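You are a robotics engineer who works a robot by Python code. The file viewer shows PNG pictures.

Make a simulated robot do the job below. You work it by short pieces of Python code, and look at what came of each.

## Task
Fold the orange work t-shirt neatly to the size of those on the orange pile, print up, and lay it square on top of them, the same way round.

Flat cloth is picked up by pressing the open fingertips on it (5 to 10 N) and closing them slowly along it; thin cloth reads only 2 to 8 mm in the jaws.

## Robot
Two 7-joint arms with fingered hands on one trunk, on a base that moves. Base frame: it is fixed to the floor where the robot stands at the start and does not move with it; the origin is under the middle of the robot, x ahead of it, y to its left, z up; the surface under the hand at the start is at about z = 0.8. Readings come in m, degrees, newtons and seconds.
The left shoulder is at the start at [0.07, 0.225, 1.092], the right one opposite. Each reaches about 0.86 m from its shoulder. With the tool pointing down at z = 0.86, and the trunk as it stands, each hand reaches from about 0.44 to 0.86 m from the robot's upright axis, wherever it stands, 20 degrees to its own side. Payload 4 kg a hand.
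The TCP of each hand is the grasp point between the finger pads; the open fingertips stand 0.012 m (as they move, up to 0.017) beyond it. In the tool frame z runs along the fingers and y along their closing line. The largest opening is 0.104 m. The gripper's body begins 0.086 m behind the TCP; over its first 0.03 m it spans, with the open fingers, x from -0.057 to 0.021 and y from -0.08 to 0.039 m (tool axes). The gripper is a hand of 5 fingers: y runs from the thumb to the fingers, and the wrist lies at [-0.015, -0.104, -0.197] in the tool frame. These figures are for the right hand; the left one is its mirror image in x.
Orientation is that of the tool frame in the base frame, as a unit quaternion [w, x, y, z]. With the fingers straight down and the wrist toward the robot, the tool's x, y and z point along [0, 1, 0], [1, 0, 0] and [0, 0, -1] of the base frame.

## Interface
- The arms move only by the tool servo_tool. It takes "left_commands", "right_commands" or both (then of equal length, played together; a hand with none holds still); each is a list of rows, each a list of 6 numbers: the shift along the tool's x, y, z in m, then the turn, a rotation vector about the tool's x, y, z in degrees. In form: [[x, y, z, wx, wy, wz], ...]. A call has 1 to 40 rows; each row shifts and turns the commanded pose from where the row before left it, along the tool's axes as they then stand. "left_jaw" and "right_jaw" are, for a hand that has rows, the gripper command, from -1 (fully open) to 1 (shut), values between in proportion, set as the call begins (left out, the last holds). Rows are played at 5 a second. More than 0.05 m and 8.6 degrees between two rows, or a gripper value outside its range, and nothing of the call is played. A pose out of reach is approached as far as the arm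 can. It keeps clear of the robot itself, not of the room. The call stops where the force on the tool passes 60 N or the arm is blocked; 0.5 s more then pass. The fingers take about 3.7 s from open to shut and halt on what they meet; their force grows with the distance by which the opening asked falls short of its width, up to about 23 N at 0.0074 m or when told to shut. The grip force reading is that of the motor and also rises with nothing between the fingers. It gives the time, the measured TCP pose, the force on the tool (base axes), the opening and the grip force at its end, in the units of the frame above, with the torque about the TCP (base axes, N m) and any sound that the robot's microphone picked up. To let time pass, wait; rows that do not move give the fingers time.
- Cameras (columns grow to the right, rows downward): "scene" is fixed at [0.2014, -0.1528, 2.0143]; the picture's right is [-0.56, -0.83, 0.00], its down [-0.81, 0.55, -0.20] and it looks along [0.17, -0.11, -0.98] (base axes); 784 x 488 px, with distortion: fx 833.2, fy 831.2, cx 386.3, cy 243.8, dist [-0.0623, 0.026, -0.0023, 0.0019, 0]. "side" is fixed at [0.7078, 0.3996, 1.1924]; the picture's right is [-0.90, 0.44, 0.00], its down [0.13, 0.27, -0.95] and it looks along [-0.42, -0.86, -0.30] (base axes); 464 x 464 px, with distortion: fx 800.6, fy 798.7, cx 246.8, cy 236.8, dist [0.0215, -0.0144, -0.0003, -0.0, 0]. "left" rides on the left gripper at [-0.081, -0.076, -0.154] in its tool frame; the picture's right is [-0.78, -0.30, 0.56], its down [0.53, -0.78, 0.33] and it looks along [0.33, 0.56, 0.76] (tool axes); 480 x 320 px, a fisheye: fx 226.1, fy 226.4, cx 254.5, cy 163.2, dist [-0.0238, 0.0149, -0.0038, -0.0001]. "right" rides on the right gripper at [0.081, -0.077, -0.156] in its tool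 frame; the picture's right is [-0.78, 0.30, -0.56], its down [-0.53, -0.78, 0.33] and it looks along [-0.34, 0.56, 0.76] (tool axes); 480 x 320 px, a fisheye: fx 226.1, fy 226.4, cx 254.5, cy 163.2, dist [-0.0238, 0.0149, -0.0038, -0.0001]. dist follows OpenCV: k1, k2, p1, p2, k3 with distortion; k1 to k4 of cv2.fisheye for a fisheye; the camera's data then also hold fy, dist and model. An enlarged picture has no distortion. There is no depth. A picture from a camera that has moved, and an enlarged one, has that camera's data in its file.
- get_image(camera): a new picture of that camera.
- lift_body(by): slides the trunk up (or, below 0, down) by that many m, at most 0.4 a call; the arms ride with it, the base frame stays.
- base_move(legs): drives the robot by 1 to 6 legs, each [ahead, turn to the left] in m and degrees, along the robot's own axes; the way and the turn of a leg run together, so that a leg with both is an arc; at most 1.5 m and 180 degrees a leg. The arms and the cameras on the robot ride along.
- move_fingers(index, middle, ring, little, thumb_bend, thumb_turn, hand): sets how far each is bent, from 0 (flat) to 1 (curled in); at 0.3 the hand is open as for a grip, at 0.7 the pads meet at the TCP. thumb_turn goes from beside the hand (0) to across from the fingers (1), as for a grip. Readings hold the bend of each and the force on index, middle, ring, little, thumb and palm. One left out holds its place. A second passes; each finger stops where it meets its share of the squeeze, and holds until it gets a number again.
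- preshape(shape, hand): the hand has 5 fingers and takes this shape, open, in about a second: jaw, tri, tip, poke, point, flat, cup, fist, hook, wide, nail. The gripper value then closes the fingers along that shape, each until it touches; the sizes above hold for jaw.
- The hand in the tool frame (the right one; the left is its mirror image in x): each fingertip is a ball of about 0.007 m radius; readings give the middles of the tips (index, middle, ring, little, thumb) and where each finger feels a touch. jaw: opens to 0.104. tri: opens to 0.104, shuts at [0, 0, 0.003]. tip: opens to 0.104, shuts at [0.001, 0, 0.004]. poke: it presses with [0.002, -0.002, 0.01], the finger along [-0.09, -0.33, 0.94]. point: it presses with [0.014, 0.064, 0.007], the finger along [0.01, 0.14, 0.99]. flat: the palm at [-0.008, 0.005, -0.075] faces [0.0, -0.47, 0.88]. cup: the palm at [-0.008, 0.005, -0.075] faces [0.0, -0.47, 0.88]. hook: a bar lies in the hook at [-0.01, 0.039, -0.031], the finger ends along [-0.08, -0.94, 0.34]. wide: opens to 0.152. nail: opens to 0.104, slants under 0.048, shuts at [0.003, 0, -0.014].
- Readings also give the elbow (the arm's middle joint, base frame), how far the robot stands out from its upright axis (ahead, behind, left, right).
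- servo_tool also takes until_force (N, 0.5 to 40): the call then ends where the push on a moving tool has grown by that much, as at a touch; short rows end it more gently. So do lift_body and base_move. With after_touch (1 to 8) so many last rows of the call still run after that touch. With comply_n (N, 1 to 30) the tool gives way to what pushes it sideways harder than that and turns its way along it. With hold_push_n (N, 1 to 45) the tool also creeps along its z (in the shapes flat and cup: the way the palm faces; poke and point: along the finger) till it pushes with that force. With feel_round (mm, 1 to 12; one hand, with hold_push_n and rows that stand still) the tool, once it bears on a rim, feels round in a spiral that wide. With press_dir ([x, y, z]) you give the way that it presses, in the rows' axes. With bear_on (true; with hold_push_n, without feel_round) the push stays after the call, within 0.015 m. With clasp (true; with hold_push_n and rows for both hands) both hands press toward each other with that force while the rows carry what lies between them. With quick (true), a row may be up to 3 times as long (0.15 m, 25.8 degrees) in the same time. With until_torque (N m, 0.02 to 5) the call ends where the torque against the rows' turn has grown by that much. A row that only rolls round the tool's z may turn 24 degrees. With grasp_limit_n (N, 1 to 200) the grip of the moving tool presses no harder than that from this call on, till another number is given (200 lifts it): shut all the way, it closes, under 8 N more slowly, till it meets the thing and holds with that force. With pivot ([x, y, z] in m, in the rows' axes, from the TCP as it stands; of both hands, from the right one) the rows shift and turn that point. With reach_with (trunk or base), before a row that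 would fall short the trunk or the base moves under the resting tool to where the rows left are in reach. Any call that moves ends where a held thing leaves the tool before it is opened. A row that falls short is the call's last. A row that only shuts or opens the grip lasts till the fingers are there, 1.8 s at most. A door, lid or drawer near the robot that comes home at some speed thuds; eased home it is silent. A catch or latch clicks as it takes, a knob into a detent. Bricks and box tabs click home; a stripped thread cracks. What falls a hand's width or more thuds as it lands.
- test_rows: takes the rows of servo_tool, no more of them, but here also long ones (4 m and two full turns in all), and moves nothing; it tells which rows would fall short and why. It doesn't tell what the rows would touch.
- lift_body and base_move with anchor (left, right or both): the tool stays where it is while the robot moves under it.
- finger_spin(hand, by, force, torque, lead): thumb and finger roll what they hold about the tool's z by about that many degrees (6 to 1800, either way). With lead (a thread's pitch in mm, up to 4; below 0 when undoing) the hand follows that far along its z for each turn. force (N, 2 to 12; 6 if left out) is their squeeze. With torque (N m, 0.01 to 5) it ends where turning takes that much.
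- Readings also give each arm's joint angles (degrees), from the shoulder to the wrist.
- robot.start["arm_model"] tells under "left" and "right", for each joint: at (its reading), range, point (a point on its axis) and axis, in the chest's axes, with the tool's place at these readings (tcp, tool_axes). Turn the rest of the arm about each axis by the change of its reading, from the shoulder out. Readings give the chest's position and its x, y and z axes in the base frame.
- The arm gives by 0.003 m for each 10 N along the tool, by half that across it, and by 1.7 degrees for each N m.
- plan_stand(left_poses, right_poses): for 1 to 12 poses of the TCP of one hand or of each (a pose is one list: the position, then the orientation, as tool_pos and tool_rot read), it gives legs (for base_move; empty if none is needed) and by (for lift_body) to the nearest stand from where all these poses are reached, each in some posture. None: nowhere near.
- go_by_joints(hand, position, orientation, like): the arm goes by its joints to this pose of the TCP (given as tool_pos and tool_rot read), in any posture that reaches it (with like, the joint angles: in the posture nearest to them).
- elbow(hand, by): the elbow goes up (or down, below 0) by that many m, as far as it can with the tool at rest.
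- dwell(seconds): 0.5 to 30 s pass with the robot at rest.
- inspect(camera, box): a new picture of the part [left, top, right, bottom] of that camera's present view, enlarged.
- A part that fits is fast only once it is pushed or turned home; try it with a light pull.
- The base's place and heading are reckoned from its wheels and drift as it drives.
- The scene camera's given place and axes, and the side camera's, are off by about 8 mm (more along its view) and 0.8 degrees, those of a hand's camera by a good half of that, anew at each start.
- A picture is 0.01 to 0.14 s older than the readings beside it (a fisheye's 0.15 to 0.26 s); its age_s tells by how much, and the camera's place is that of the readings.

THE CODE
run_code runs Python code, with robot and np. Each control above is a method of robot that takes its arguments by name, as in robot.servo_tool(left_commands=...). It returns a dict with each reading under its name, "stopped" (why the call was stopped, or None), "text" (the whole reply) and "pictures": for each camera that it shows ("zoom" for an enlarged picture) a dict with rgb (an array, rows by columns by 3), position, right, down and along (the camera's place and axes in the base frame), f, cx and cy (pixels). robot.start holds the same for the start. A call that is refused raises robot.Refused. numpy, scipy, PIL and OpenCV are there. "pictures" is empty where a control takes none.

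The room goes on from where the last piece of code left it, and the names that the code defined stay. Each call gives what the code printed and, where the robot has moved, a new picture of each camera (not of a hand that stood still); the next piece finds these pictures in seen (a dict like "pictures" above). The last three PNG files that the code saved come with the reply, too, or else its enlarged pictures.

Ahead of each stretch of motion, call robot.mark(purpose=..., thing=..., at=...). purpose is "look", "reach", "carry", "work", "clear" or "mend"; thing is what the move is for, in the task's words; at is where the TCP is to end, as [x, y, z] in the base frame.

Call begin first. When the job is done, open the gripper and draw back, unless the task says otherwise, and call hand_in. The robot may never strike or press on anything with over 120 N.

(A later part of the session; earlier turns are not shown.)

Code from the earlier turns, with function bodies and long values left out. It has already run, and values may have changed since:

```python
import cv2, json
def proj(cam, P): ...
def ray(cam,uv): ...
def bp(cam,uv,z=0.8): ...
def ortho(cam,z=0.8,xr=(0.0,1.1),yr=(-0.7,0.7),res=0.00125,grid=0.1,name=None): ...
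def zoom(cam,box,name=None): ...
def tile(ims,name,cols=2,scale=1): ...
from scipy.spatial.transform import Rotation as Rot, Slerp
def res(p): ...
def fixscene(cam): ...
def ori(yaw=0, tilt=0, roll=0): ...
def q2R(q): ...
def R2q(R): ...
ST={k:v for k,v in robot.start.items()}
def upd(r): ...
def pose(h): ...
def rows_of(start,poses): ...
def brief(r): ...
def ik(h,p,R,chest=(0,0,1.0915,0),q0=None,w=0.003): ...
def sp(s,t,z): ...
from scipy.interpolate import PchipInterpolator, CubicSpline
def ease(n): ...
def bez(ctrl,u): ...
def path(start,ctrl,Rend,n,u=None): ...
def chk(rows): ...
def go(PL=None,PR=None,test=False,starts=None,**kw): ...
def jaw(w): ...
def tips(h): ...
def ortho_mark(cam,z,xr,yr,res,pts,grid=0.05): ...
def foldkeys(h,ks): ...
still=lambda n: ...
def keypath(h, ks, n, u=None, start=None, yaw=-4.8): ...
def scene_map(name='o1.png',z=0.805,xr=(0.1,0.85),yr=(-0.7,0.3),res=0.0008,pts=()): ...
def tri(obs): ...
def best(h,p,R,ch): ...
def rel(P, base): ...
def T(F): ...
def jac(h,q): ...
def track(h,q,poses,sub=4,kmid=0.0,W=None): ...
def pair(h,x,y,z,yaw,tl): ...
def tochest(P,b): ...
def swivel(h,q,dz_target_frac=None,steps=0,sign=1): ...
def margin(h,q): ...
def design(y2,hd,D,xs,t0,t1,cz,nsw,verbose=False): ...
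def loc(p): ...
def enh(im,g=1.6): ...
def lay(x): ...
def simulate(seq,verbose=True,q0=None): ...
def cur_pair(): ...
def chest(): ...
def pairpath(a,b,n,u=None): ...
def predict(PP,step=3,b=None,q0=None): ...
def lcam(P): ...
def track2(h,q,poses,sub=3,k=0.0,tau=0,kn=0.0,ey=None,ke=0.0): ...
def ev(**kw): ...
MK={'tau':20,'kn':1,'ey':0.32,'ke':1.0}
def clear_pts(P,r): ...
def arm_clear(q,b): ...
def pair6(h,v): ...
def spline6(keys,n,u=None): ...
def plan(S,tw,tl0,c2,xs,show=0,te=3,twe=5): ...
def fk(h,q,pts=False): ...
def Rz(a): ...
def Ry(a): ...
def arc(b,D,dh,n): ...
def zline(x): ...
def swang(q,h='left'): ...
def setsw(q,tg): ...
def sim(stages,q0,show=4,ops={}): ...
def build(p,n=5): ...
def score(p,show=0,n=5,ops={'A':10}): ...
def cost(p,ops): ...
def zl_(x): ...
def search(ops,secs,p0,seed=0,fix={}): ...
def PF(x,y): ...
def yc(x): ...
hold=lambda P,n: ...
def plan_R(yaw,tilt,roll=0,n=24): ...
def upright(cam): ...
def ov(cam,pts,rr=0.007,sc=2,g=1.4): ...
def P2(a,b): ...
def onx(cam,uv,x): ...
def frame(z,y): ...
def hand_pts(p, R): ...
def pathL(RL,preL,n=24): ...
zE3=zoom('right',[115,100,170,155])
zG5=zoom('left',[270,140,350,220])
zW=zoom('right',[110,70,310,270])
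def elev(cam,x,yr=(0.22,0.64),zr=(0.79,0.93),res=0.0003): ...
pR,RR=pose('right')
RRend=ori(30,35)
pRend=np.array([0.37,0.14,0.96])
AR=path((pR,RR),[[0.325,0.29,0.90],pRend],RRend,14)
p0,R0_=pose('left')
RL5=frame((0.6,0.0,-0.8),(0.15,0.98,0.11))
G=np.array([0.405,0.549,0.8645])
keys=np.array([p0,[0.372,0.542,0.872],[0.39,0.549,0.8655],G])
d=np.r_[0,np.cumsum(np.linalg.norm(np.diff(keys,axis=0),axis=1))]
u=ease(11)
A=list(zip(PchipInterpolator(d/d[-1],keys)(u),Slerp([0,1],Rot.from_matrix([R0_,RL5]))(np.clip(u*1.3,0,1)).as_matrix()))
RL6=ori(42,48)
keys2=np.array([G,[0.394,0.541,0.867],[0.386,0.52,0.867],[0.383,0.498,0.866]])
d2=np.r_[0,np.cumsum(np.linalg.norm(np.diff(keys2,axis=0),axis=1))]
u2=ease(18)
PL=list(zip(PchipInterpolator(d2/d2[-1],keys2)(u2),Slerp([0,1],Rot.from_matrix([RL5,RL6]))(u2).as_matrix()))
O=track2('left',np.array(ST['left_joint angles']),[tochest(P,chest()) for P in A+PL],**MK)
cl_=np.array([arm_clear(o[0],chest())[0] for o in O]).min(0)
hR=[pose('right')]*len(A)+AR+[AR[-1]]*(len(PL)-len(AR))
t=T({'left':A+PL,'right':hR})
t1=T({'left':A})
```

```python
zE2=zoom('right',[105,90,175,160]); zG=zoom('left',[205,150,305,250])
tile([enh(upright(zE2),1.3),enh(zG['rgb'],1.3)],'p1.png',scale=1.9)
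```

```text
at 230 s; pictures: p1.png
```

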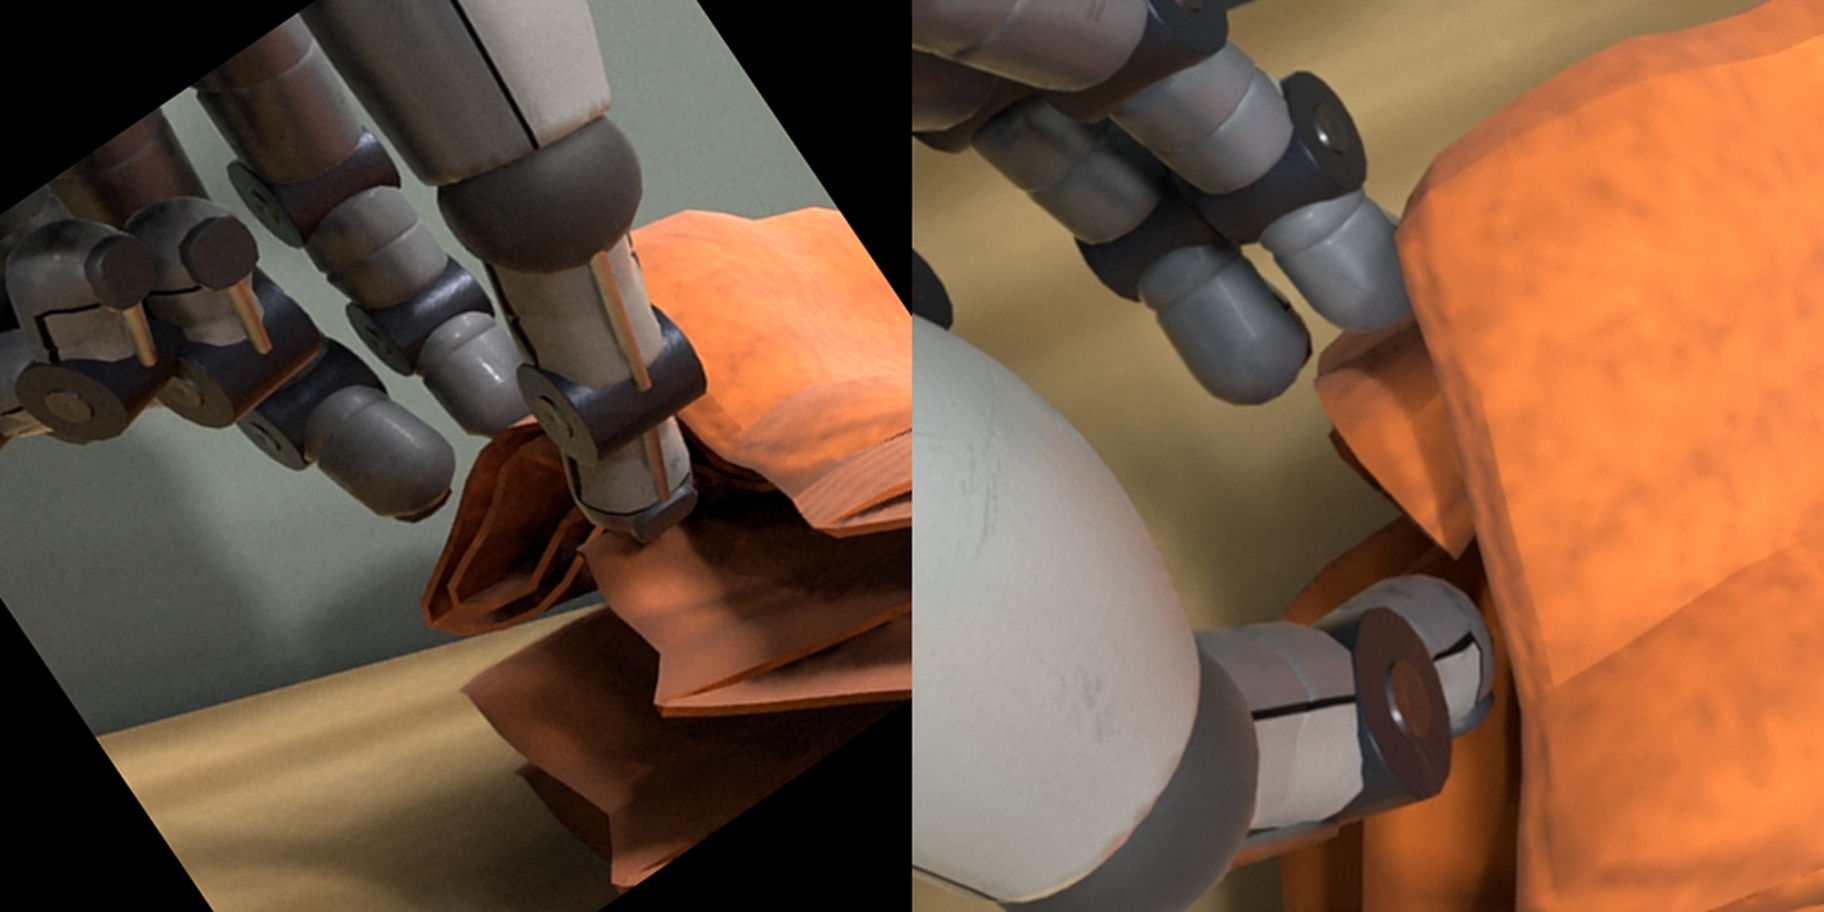

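```python
p0,R0_=pose('left'); G1=p0+np.array([0.003,0.002,-0.001])
A=[(p0+(G1-p0)*s,R0_) for s in [0.5,1,1,1,1,1,1]]
r=go(A,None,left_jaw=1,grasp_limit_n=10); print(tips('left').round(4))
```

```text
t 231.8 stopped None
left [0.4085, 0.5506, 0.8631] yaw,tilt,roll [ 81.2   6.3 -36.5] F [-1.4, -0.4, 0.5] w 0.0 gf 3.2 [0.0, 0.0, 0.0, 0.0, 0.1, 0.0] q [17.5, 17.5, 1.6, 89.5, -7.8, -57.8, 75.3] elb [-0.019, 0.342, 0.926]
right [0.3507, 0.3336, 0.8778] yaw,tilt,roll [35.  55.1 -0.2] F [2.4, -0.5, 2.8] w 0.018 gf 0.0 [0.0, 0.0, 0.0, 0.0, 0.0, 0.0] q [41.4, -4.7, -93.3, 74.7, -53.7, -69.7, 101.4] elb [0.237, -0.103, 0.974]
base [-0.093, -0.0211, 18.5] chest [-0.0902, -0.0238, 1.2198]
[[0.4186 0.5512 0.8666]
 [0.4049 0.5524 0.8546]
 [0.3541 0.5488 0.8916]
 [0.3417 0.548  0.8904]
 [0.4099 0.5419 0.8594]]
at 232 s; pictures: scene, left, side
```

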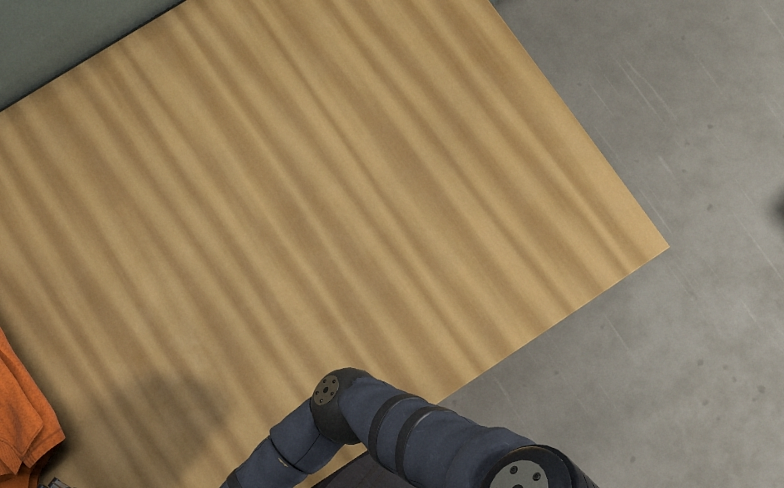

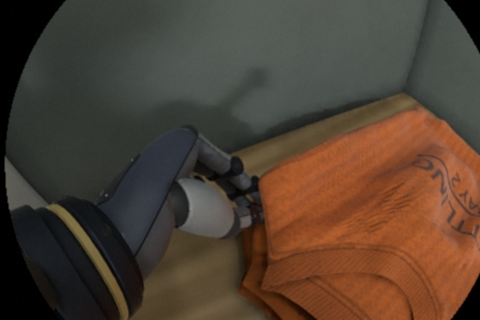

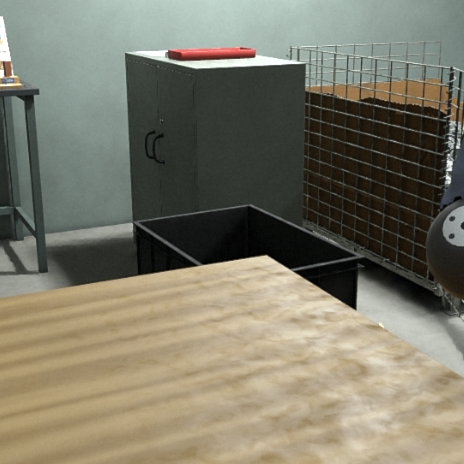

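```python
zE2=zoom('right',[105,90,175,160]); zG=zoom('left',[205,150,305,250])
tile([enh(upright(zE2),1.3),enh(zG['rgb'],1.3)],'p1.png',scale=1.9)
```

```text
at 232 s; pictures: p1.png
```

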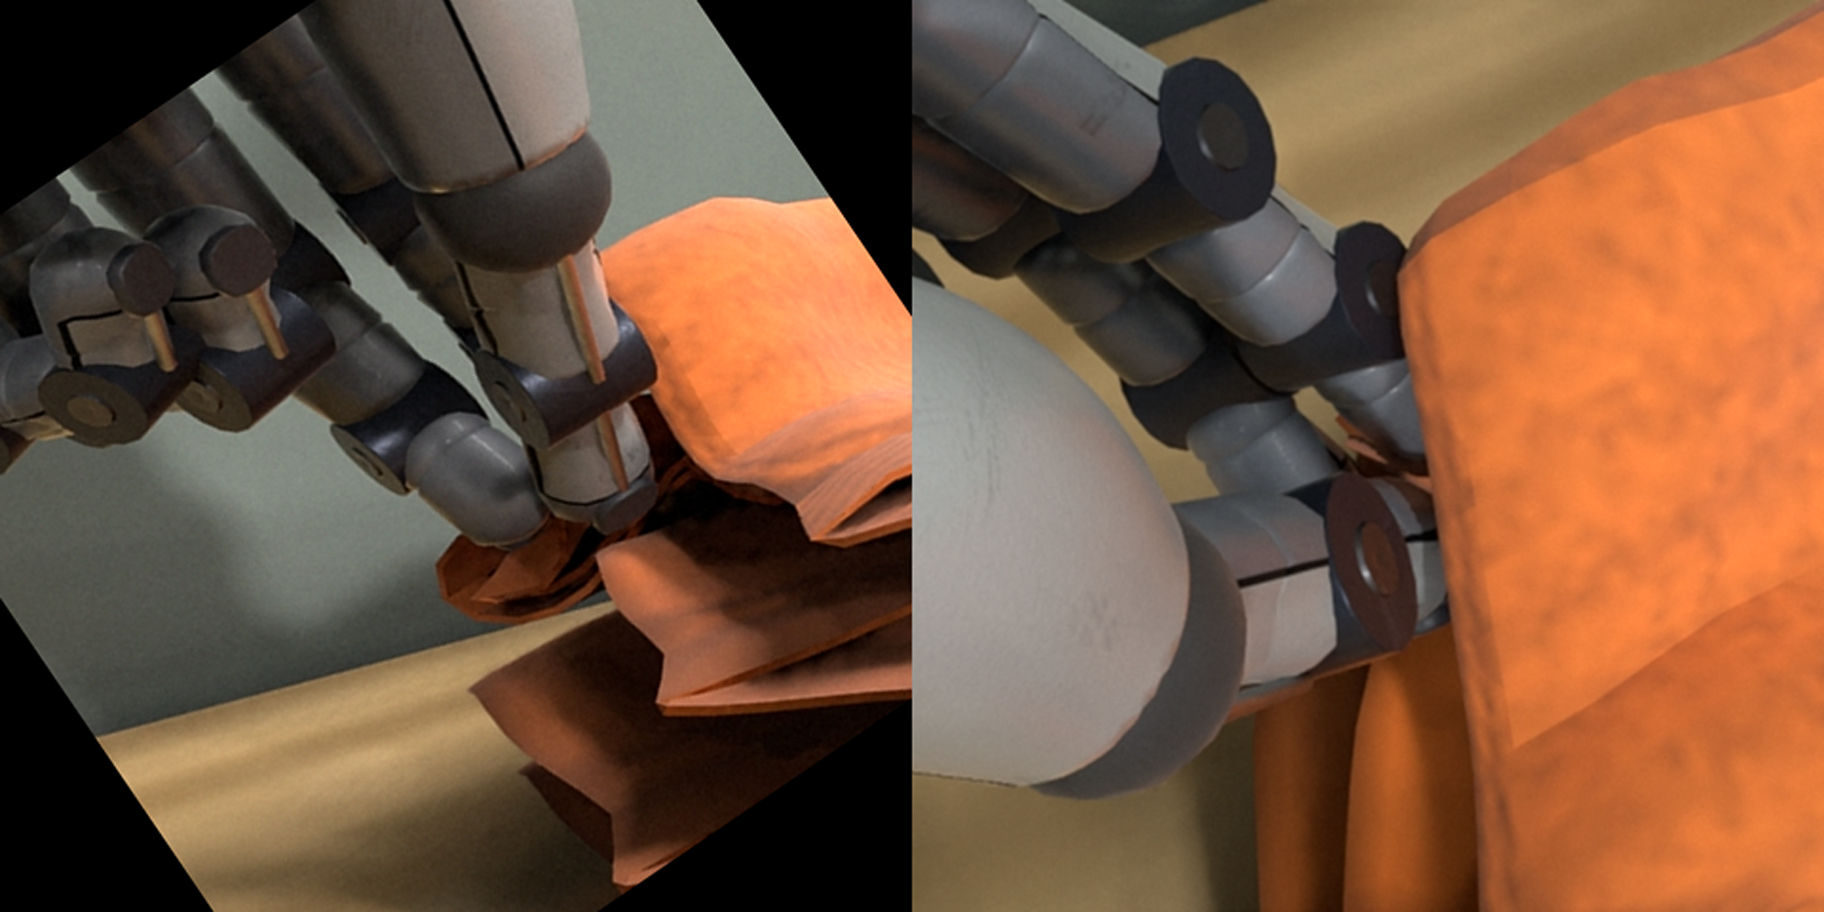

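```python
p0,R0_=pose('left'); RL6=ori(42,48)
keys2=np.array([p0,[0.396,0.546,0.866],[0.387,0.525,0.867],[0.384,0.499,0.866]])
d2=np.r_[0,np.cumsum(np.linalg.norm(np.diff(keys2,axis=0),axis=1))]; n=20; u2=ease(n)
PL=list(zip(PchipInterpolator(d2/d2[-1],keys2)(u2),Slerp([0,1],Rot.from_matrix([R0_,RL6]))(u2).as_matrix()))
AR=path(pose('right'),[[0.335,0.28,0.895],[0.35,0.14,0.92]],ori(42,45),12); AR=AR+[AR[-1]]*(n-12)
camL=np.array([P[0]+P[1]@np.array([-0.081,-0.076,-0.154]) for P in PL])
gap=min(np.linalg.norm(camL[i]-(AR[i][0]+AR[i][1]@np.array(v))) for i in range(n) for v in [(0,0,0),(0,0.04,-0.09),(0,-0.05,-0.1),(0.081,-0.077,-0.156),(0,-0.104,-0.197)]); print('gap',gap)
t=T({'left':PL,'right':AR}); print(t[:100])
if 'every row' in t and gap>0.07:
    robot.mark(purpose='mend',thing="orange work t-shirt's other hem corner",at=[float(x) for x in keys2[-1]])
    r=go(PL,AR); print(tips('left').round(4))
```

```text
gap 0.17957447399733995
every row is in reach
left fingertips at the last pose, as now bent (base frame): [[0.395, 0.495, 0.
t 236.1 stopped None
left [0.3845, 0.4983, 0.8657] yaw,tilt,roll [42.2 47.9  0. ] F [0.9, 0.9, 0.4] w 0.0 gf 10.1 [0.1, 0.1, 0.0, 0.0, 0.0, 0.0] q [3.4, 20.7, -12.0, 96.5, -54.2, -38.6, 75.2] elb [-0.095, 0.33, 0.911]
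right [0.3501, 0.1403, 0.9204] yaw,tilt,roll [42.2 44.9 -0.2] F [2.1, -1.4, 1.9] w 0.018 gf 0.0 [0.0, 0.0, 0.0, 0.0, 0.0, 0.1] q [44.5, 33.7, -92.6, 122.2, -39.2, -66.9, 89.3] elb [0.289, -0.31, 1.015]
base [-0.093, -0.0211, 18.5] chest [-0.0902, -0.0238, 1.2198]
[[0.397  0.4971 0.8673]
 [0.3803 0.5057 0.862 ]
 [0.33   0.4818 0.9077]
 [0.3186 0.488  0.9088]
 [0.3844 0.4959 0.859 ]]
at 236 s; pictures: scene, right, left, side
```

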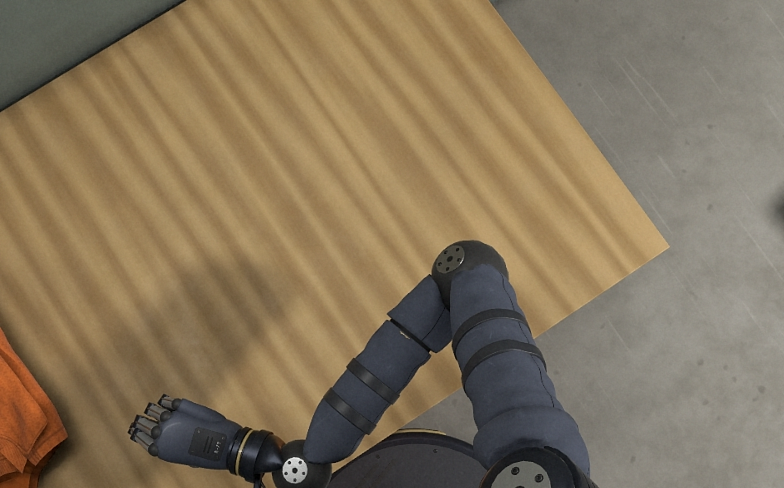

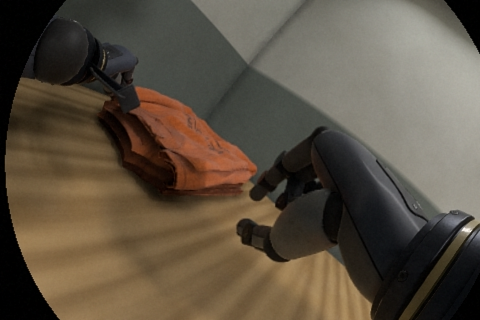

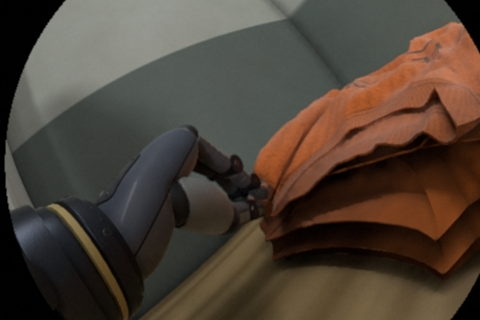

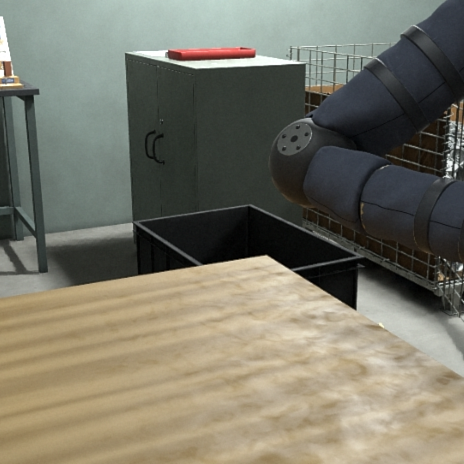

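```python
zG=zoom('left',[205,130,345,270]); Rr=robot.get_image(camera='right')['pictures']['right']
uv=proj(Rr,np.array([[0.43,0.53,0.86]]))[0]; print(uv)
zE2=zoom('right',[uv[0]-40,uv[1]-40,uv[0]+40,uv[1]+40])
tile([enh(upright(zE2),1.3),enh(upright(zG),1.3)],'p1.png',scale=1.9)
```

```text
[125.53602724  95.74677696]
at 236 s; pictures: p1.png
```

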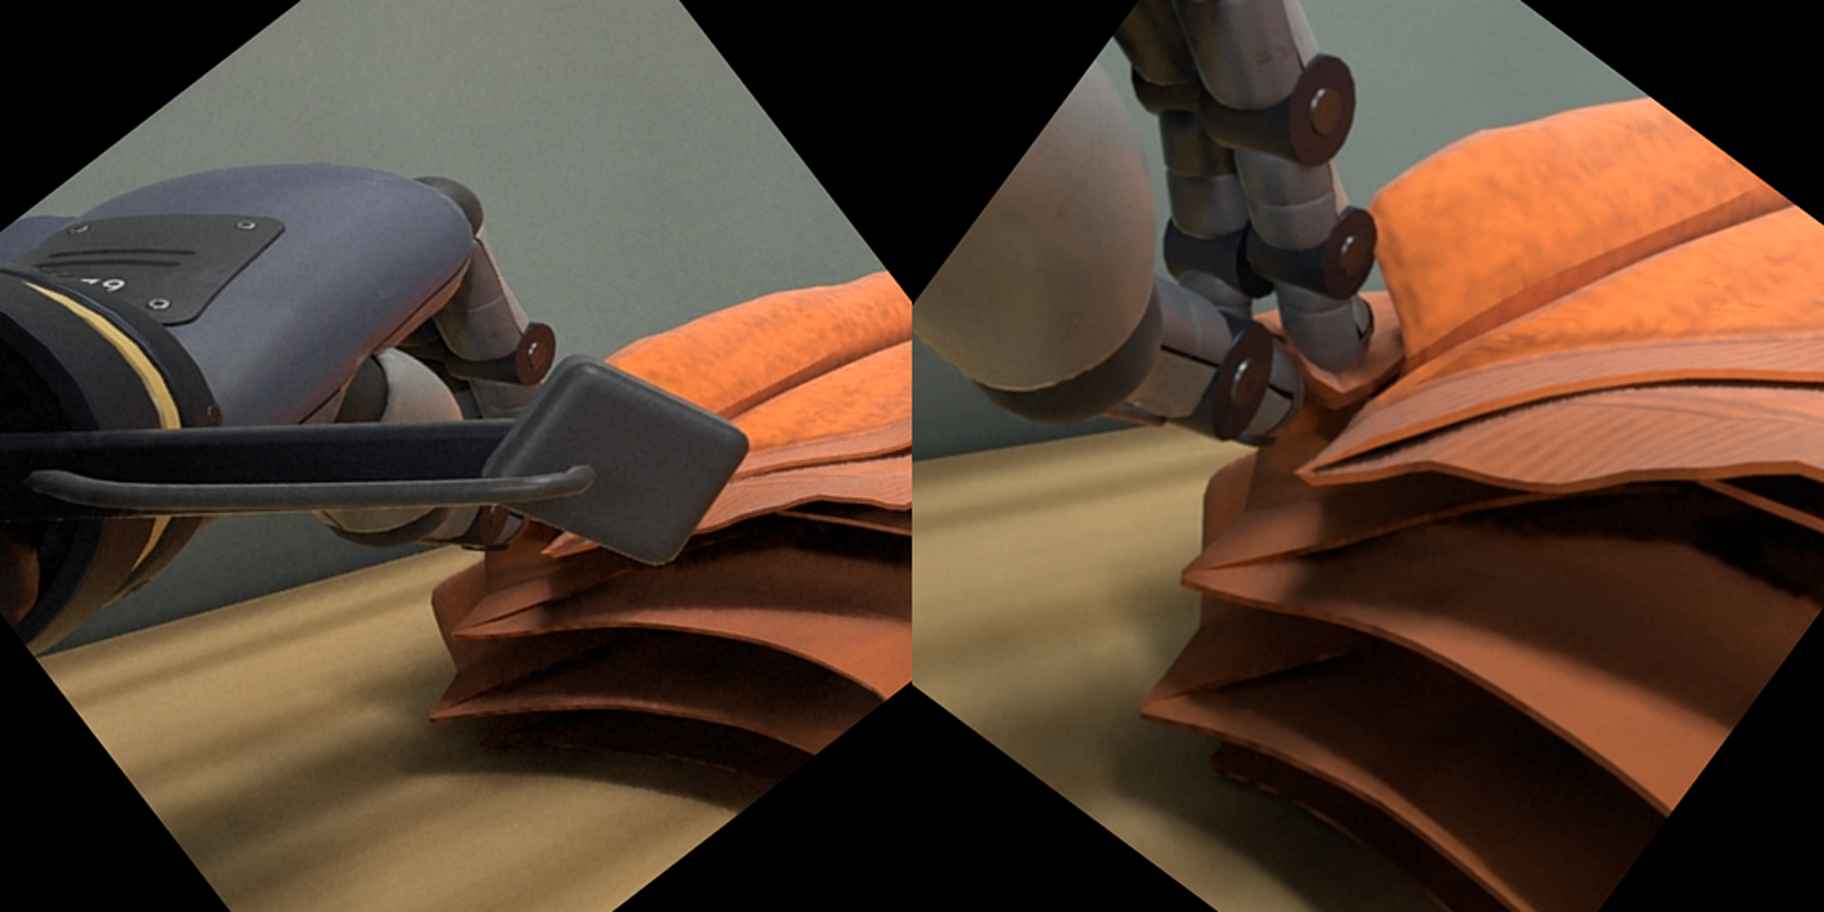

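```python
zs=zoom('scene',[0,320,168,488]); c2=ortho(fixscene(zs),z=0.85,xr=(0.33,0.63),yr=(0.2,0.42),res=0.0005,grid=0.02)
zL=zoom('left',[230,40,480,290]); zRr=zoom('right',[95,75,265,215])
tile([c2,enh(upright(zL),1.2)],'p1.png',scale=1.5)
tile([enh(upright(zRr),1.2),enh(ortho(zG,z=0.858,xr=(0.34,0.46),yr=(0.42,0.58),res=0.0003,grid=0.02),1.2)],'p2.png',scale=1.7)
```

```text
at 236 s; pictures: p1.png, p2.png
```

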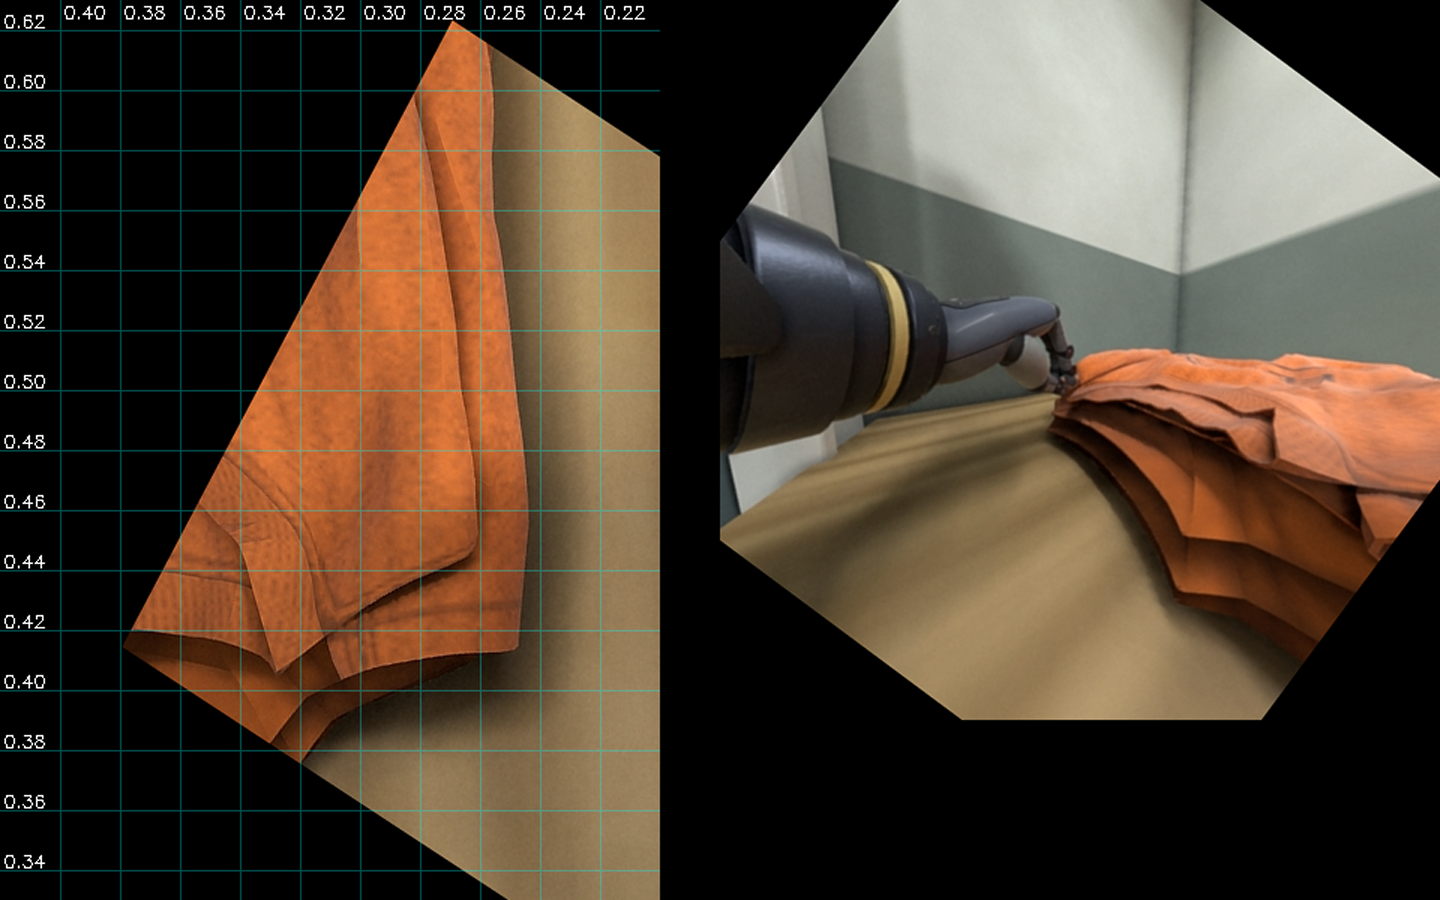

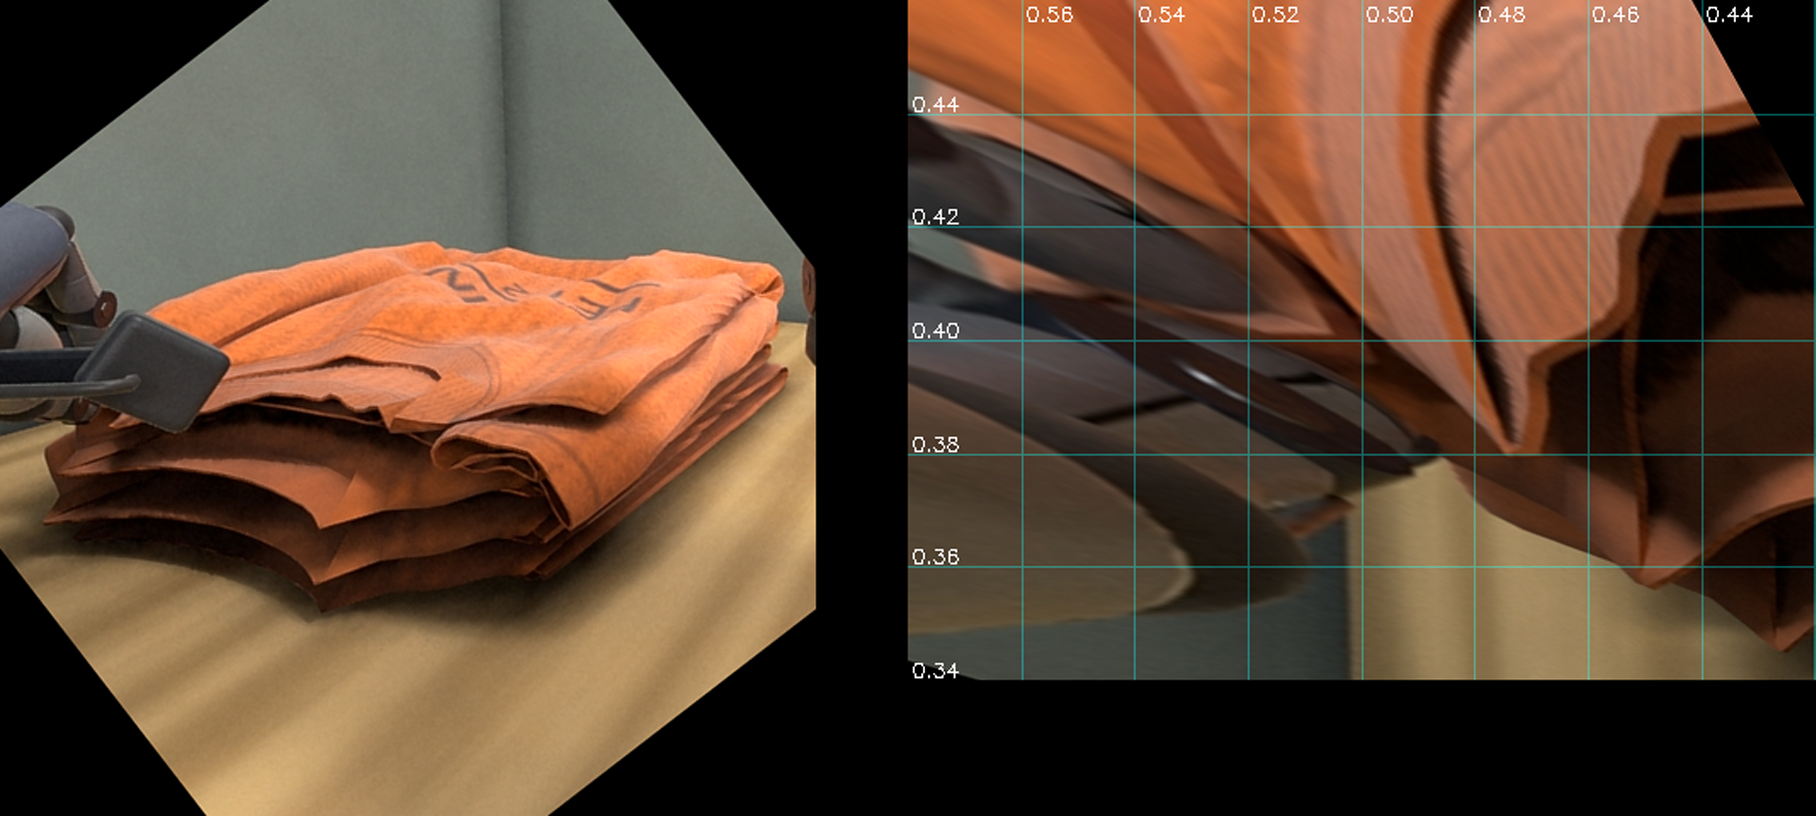

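```python
p0,R0_=pose('left')
P1=p0+np.array([-0.003,0,0.004]); P3=np.array([0.36,0.52,1.0]); RL7=ori(25,12)
A=[(p0+(P1-p0)*s,R0_) for s in [0.2,0.5,0.8,1,1]]
n=18; u=ease(n); keys=np.array([P1,[0.355,0.496,0.876],[0.345,0.497,0.915],[0.37,0.50,0.99],[0.40,0.495,1.04]])
d=np.r_[0,np.cumsum(np.linalg.norm(np.diff(keys,axis=0),axis=1))]
A+=list(zip(PchipInterpolator(d/d[-1],keys)(u),Slerp([0,1],Rot.from_matrix([R0_,ori(30,10)]))(np.clip((u-0.1)/0.9,0,1)).as_matrix()))
O=track2('left',np.array(ST['left_joint angles']),[tochest(P,chest()) for P in A],**MK)
cl_=np.array([arm_clear(o[0],chest())[0] for o in O]).min(0); print(cl_,min(margin('left',o[0]) for o in O),arm_clear(O[-1][0],chest())[1:],O[-1][0].round())
t=T({'left':A}); print(t[:100])
if 'every row' in t and cl_.min()>0.035:
    robot.mark(purpose='clear',thing="orange work t-shirt's other hem corner",at=[float(x) for x in keys[-1]])
    r=go(A,None,left_jaw=jaw(0.017)); print(arm_clear(ST['left_joint angles'],chest()))
```

```text
[0.007 0.046 0.13 ] (np.float64(27.526305688622713), 6) (array([0.01960189, 0.46418205, 1.03936411]), array([0.27375232, 0.43946351, 1.21614778])) [ 42.  39. -18. 102.  27. -87.  30.]
every row is in reach
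left fingertips at the last pose, as now bent (base frame): [[0.41, 0.491, 1.0
at 236 s; pictures: scene, side
```

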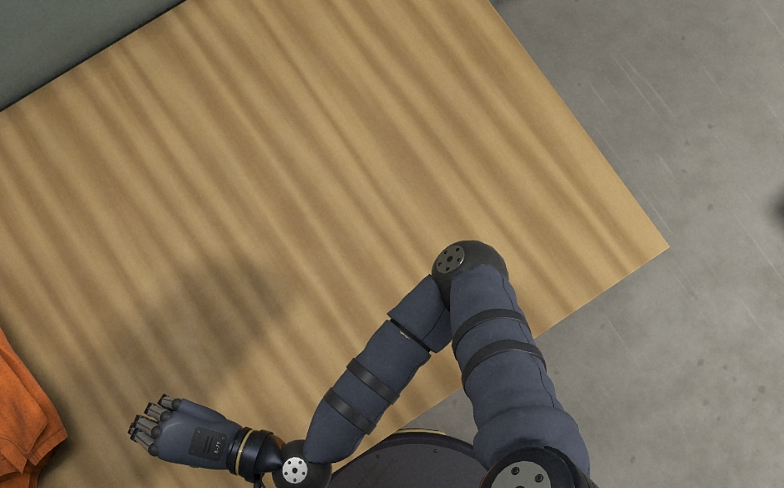

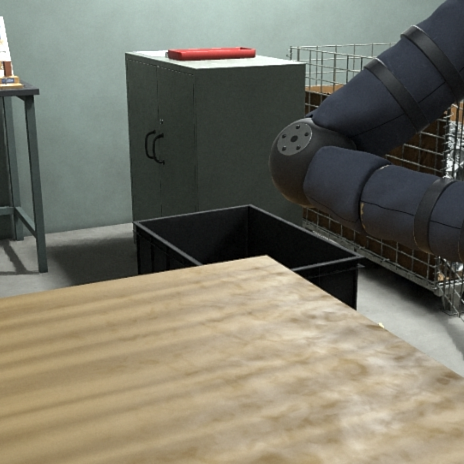

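```python
qL=np.array(ST['left_joint angles']); print(swang(qL)); res=[]
def outL(pe,Re,n=18):
    A=[(p0+(P1-p0)*s,R0_) for s in [0.2,0.5,0.8,1,1]]; u=ease(n)
    keys=np.array([P1,[0.355,0.495,0.876],[0.35,0.487,0.91],pe])
    d=np.r_[0,np.cumsum(np.linalg.norm(np.diff(keys,axis=0),axis=1))]
    return A+list(zip(PchipInterpolator(d/d[-1],keys)(u),Slerp([0,1],Rot.from_matrix([R0_,Re]))(np.clip((u-0.1)/0.9,0,1)).as_matrix()))
for pe in [(0.40,0.45,1.02),(0.42,0.42,1.03),(0.38,0.43,1.0)]:
    for yaw,tilt in [(30,20),(45,15),(60,15),(15,15)]:
        A=outL(np.array(pe),ori(yaw,tilt))
        O=track2('left',qL,[tochest(P,chest()) for P in A],**MK)
        cl_=np.array([arm_clear(o[0],chest())[0] for o in O]).min(0)
        print(pe,yaw,tilt,cl_,round(min(margin('left',o[0]) for o in O)[0]),arm_clear(O[-1][0],chest())[1].round(2),(A[-1][0]+A[-1][1]@np.array([-0.081,-0.076,-0.154])).round(2))
```

```text
28.214467150675446
(0.4, 0.45, 1.02) 30 20 [0.04  0.071 0.132] 25 [-0.    0.44  1.  ] [0.33 0.32 1.14]
(0.4, 0.45, 1.02) 45 15 [0.074 0.121 0.132] 19 [0.05 0.39 0.98] [0.38 0.31 1.15]
(0.4, 0.45, 1.02) 60 15 [0.118 0.123 0.132] 12 [0.08 0.34 0.97] [0.41 0.31 1.15]
(0.4, 0.45, 1.02) 15 15 [-0.     0.025  0.132] 26 [-0.02  0.49  1.05] [0.31 0.34 1.15]
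(0.42, 0.42, 1.03) 30 20 [0.046 0.087 0.132] 24 [0.03 0.42 0.99] [0.35 0.29 1.15]
(0.42, 0.42, 1.03) 45 15 [0.087 0.121 0.132] 16 [0.08 0.36 0.98] [0.4  0.28 1.16]
(0.42, 0.42, 1.03) 60 15 [0.118 0.122 0.132] 10 [0.1  0.33 0.98] [0.43 0.28 1.16]
(0.42, 0.42, 1.03) 15 15 [0.01  0.04  0.132] 25 [0.01 0.47 1.04] [0.33 0.31 1.16]
(0.38, 0.43, 1.0) 30 20 [0.054 0.078 0.132] 24 [-0.02  0.43  0.98] [0.31 0.3  1.12]
(0.38, 0.43, 1.0) 45 15 [0.086 0.121 0.132] 18 [0.03 0.38 0.96] [0.36 0.29 1.13]
(0.38, 0.43, 1.0) 60 15 [0.118 0.123 0.132] 11 [0.06 0.33 0.95] [0.39 0.29 1.13]
(0.38, 0.43, 1.0) 15 15 [0.011 0.027 0.132] 26 [-0.04  0.48  1.04] [0.29 0.32 1.13]
at 236 s; pictures: none, as the robot has not moved
```

```python
pe=np.array([0.41,0.455,1.05]); A=outL(pe,ori(45,15))
O=track2('left',qL,[tochest(P,chest()) for P in A],**MK)
cl_=np.array([arm_clear(o[0],chest())[0] for o in O]).min(0); print(cl_,min(margin('left',o[0]) for o in O))
t=T({'left':A}); print(t[:60])
if 'every row' in t and cl_.min()>0.045:
    robot.mark(purpose='clear',thing="orange work t-shirt's other hem corner",at=[float(x) for x in pe])
    r=go(A,None,left_jaw=jaw(0.017)); print(arm_clear(ST['left_joint angles'],chest()))
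```

```text
[0.069 0.118 0.132] (np.float64(16.038507352409084), 6)
every row is in reach
left fingertips at the last pose, as n
t 241.1 stopped None
left [0.41, 0.4549, 1.0502] yaw,tilt,roll [44.6 15.4 -0.1] F [-0.3, 0.0, 0.0] w 0.0166 gf 0.1 [0.0, 0.0, 0.1, 0.0, 0.0, 0.0] q [40.0, 21.8, -15.1, 107.2, -1.2, -98.4, 35.1] elb [0.07, 0.391, 0.996]
right [0.3501, 0.1402, 0.9203] yaw,tilt,roll [42.  45.  -0.1] F [1.7, -1.6, 1.7] w 0.018 gf 0.1 [0.1, 0.1, 0.0, 0.0, 0.1, 0.0] q [44.5, 33.7, -92.7, 122.1, -39.3, -66.9, 89.3] elb [0.289, -0.31, 1.016]
base [-0.093, -0.0211, 18.5] chest [-0.0901, -0.0239, 1.2201]
(array([0.07 , 0.12 , 0.175]), array([0.07013626, 0.39068345, 0.99628571]), array([0.29030971, 0.35859722, 1.21296618]))
at 241 s; pictures: scene, left, side
```

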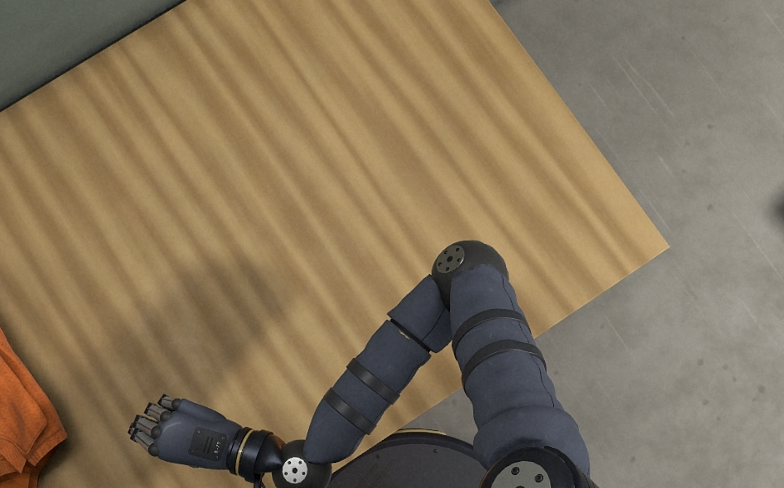

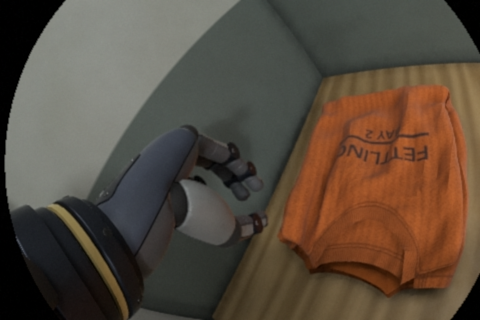

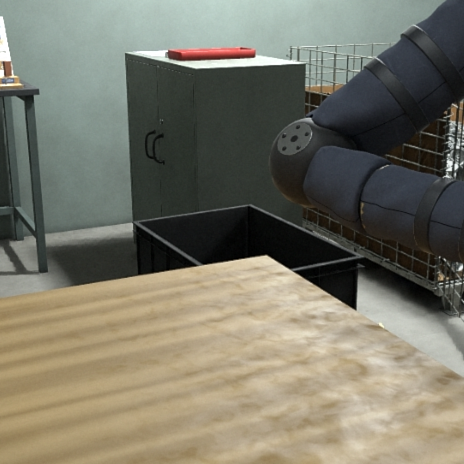

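```python
zs=zoom('scene',[0,320,168,488]); c2=ortho(fixscene(zs),z=0.85,xr=(0.33,0.63),yr=(0.2,0.42),res=0.0005,grid=0.02)
Lp=robot.get_image(camera='left')['pictures']['left']
uv=proj(Lp,np.array([[x,y,0.86] for x in (0.36,0.76) for y in (0.24,0.6)])); print(uv.round())
z3=zoom('left',[uv[:,0].min(),uv[:,1].min(),min(480,uv[:,0].max()),min(320,uv[:,1].max())])
b_=ortho(z3,z=0.865,xr=(0.33,0.8),yr=(0.2,0.67),res=0.0006,grid=0.05)
tile([c2,b_],'p2.png')
zRr=zoom('right',[95,75,265,215]); zE=zoom('right',[90,70,160,140])
tile([enh(upright(zRr),1.2),enh(upright(zE),1.3)],'p1.png',scale=1.9)
```

```text
[[458. 334.]
 [255. 253.]
 [481.  86.]
 [328.  92.]]
at 241 s; pictures: p2.png, p1.png
```

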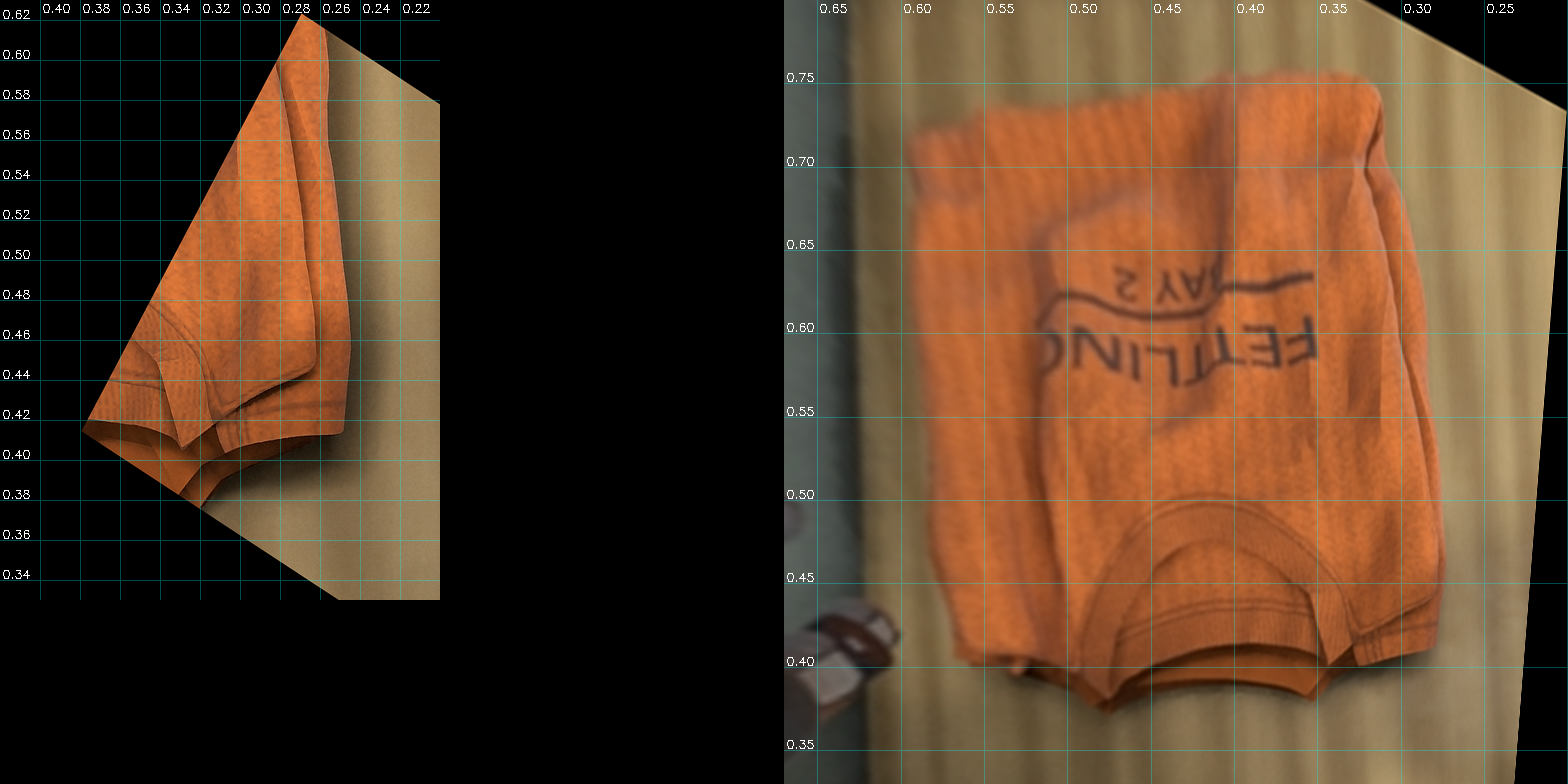

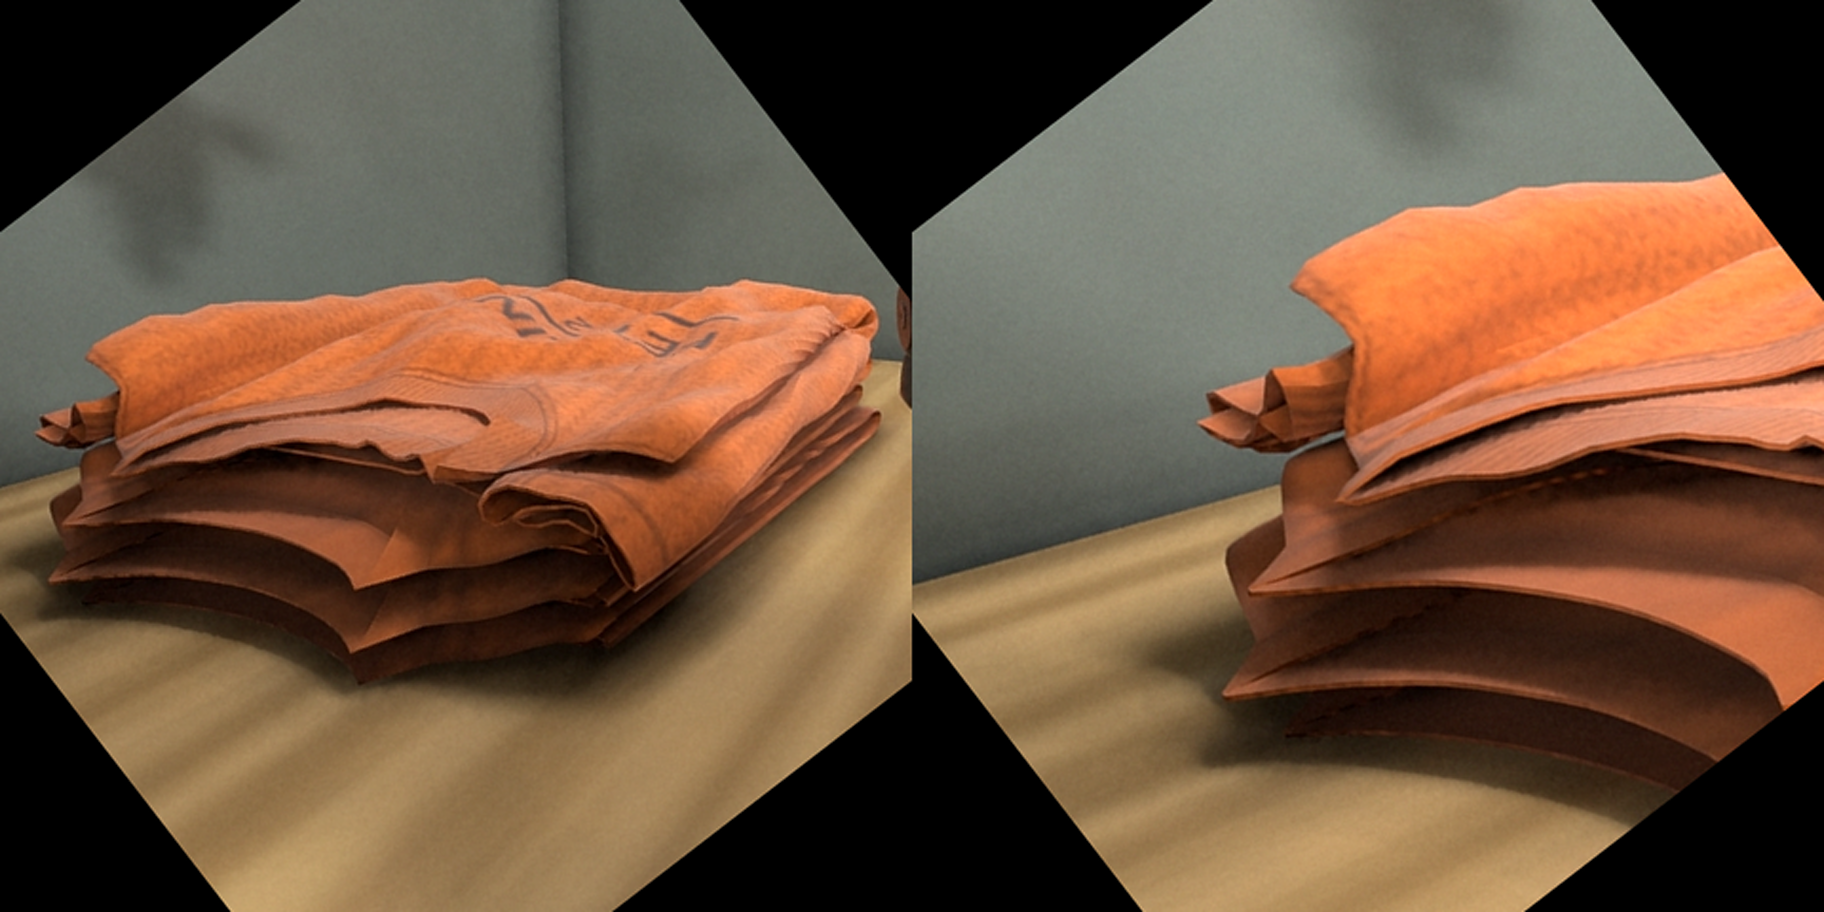

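```python
zA=zoom('left',[385,245,465,315]); zB=zoom('right',[150,140,210,200]); zS=fixscene(zoom('scene',[0,408,100,488]))
a=enh(ortho(zA,z=0.862,xr=(0.36,0.47),yr=(0.24,0.38),res=0.0002,grid=0.01),1.2)
b_=enh(ortho(zS,z=0.862,xr=(0.36,0.47),yr=(0.23,0.37),res=0.0002,grid=0.01),1.1)
tile([a,b_],'p1.png')
tile([enh(zB['rgb'],1.3),enh(zA['rgb'],1.3)],'p2.png',scale=2)
print(zA['position'],zB['position'])
```

```text
[0.3855 0.3171 1.1792] [0.1731 0.0888 0.9759]
at 241 s; pictures: p1.png, p2.png
```

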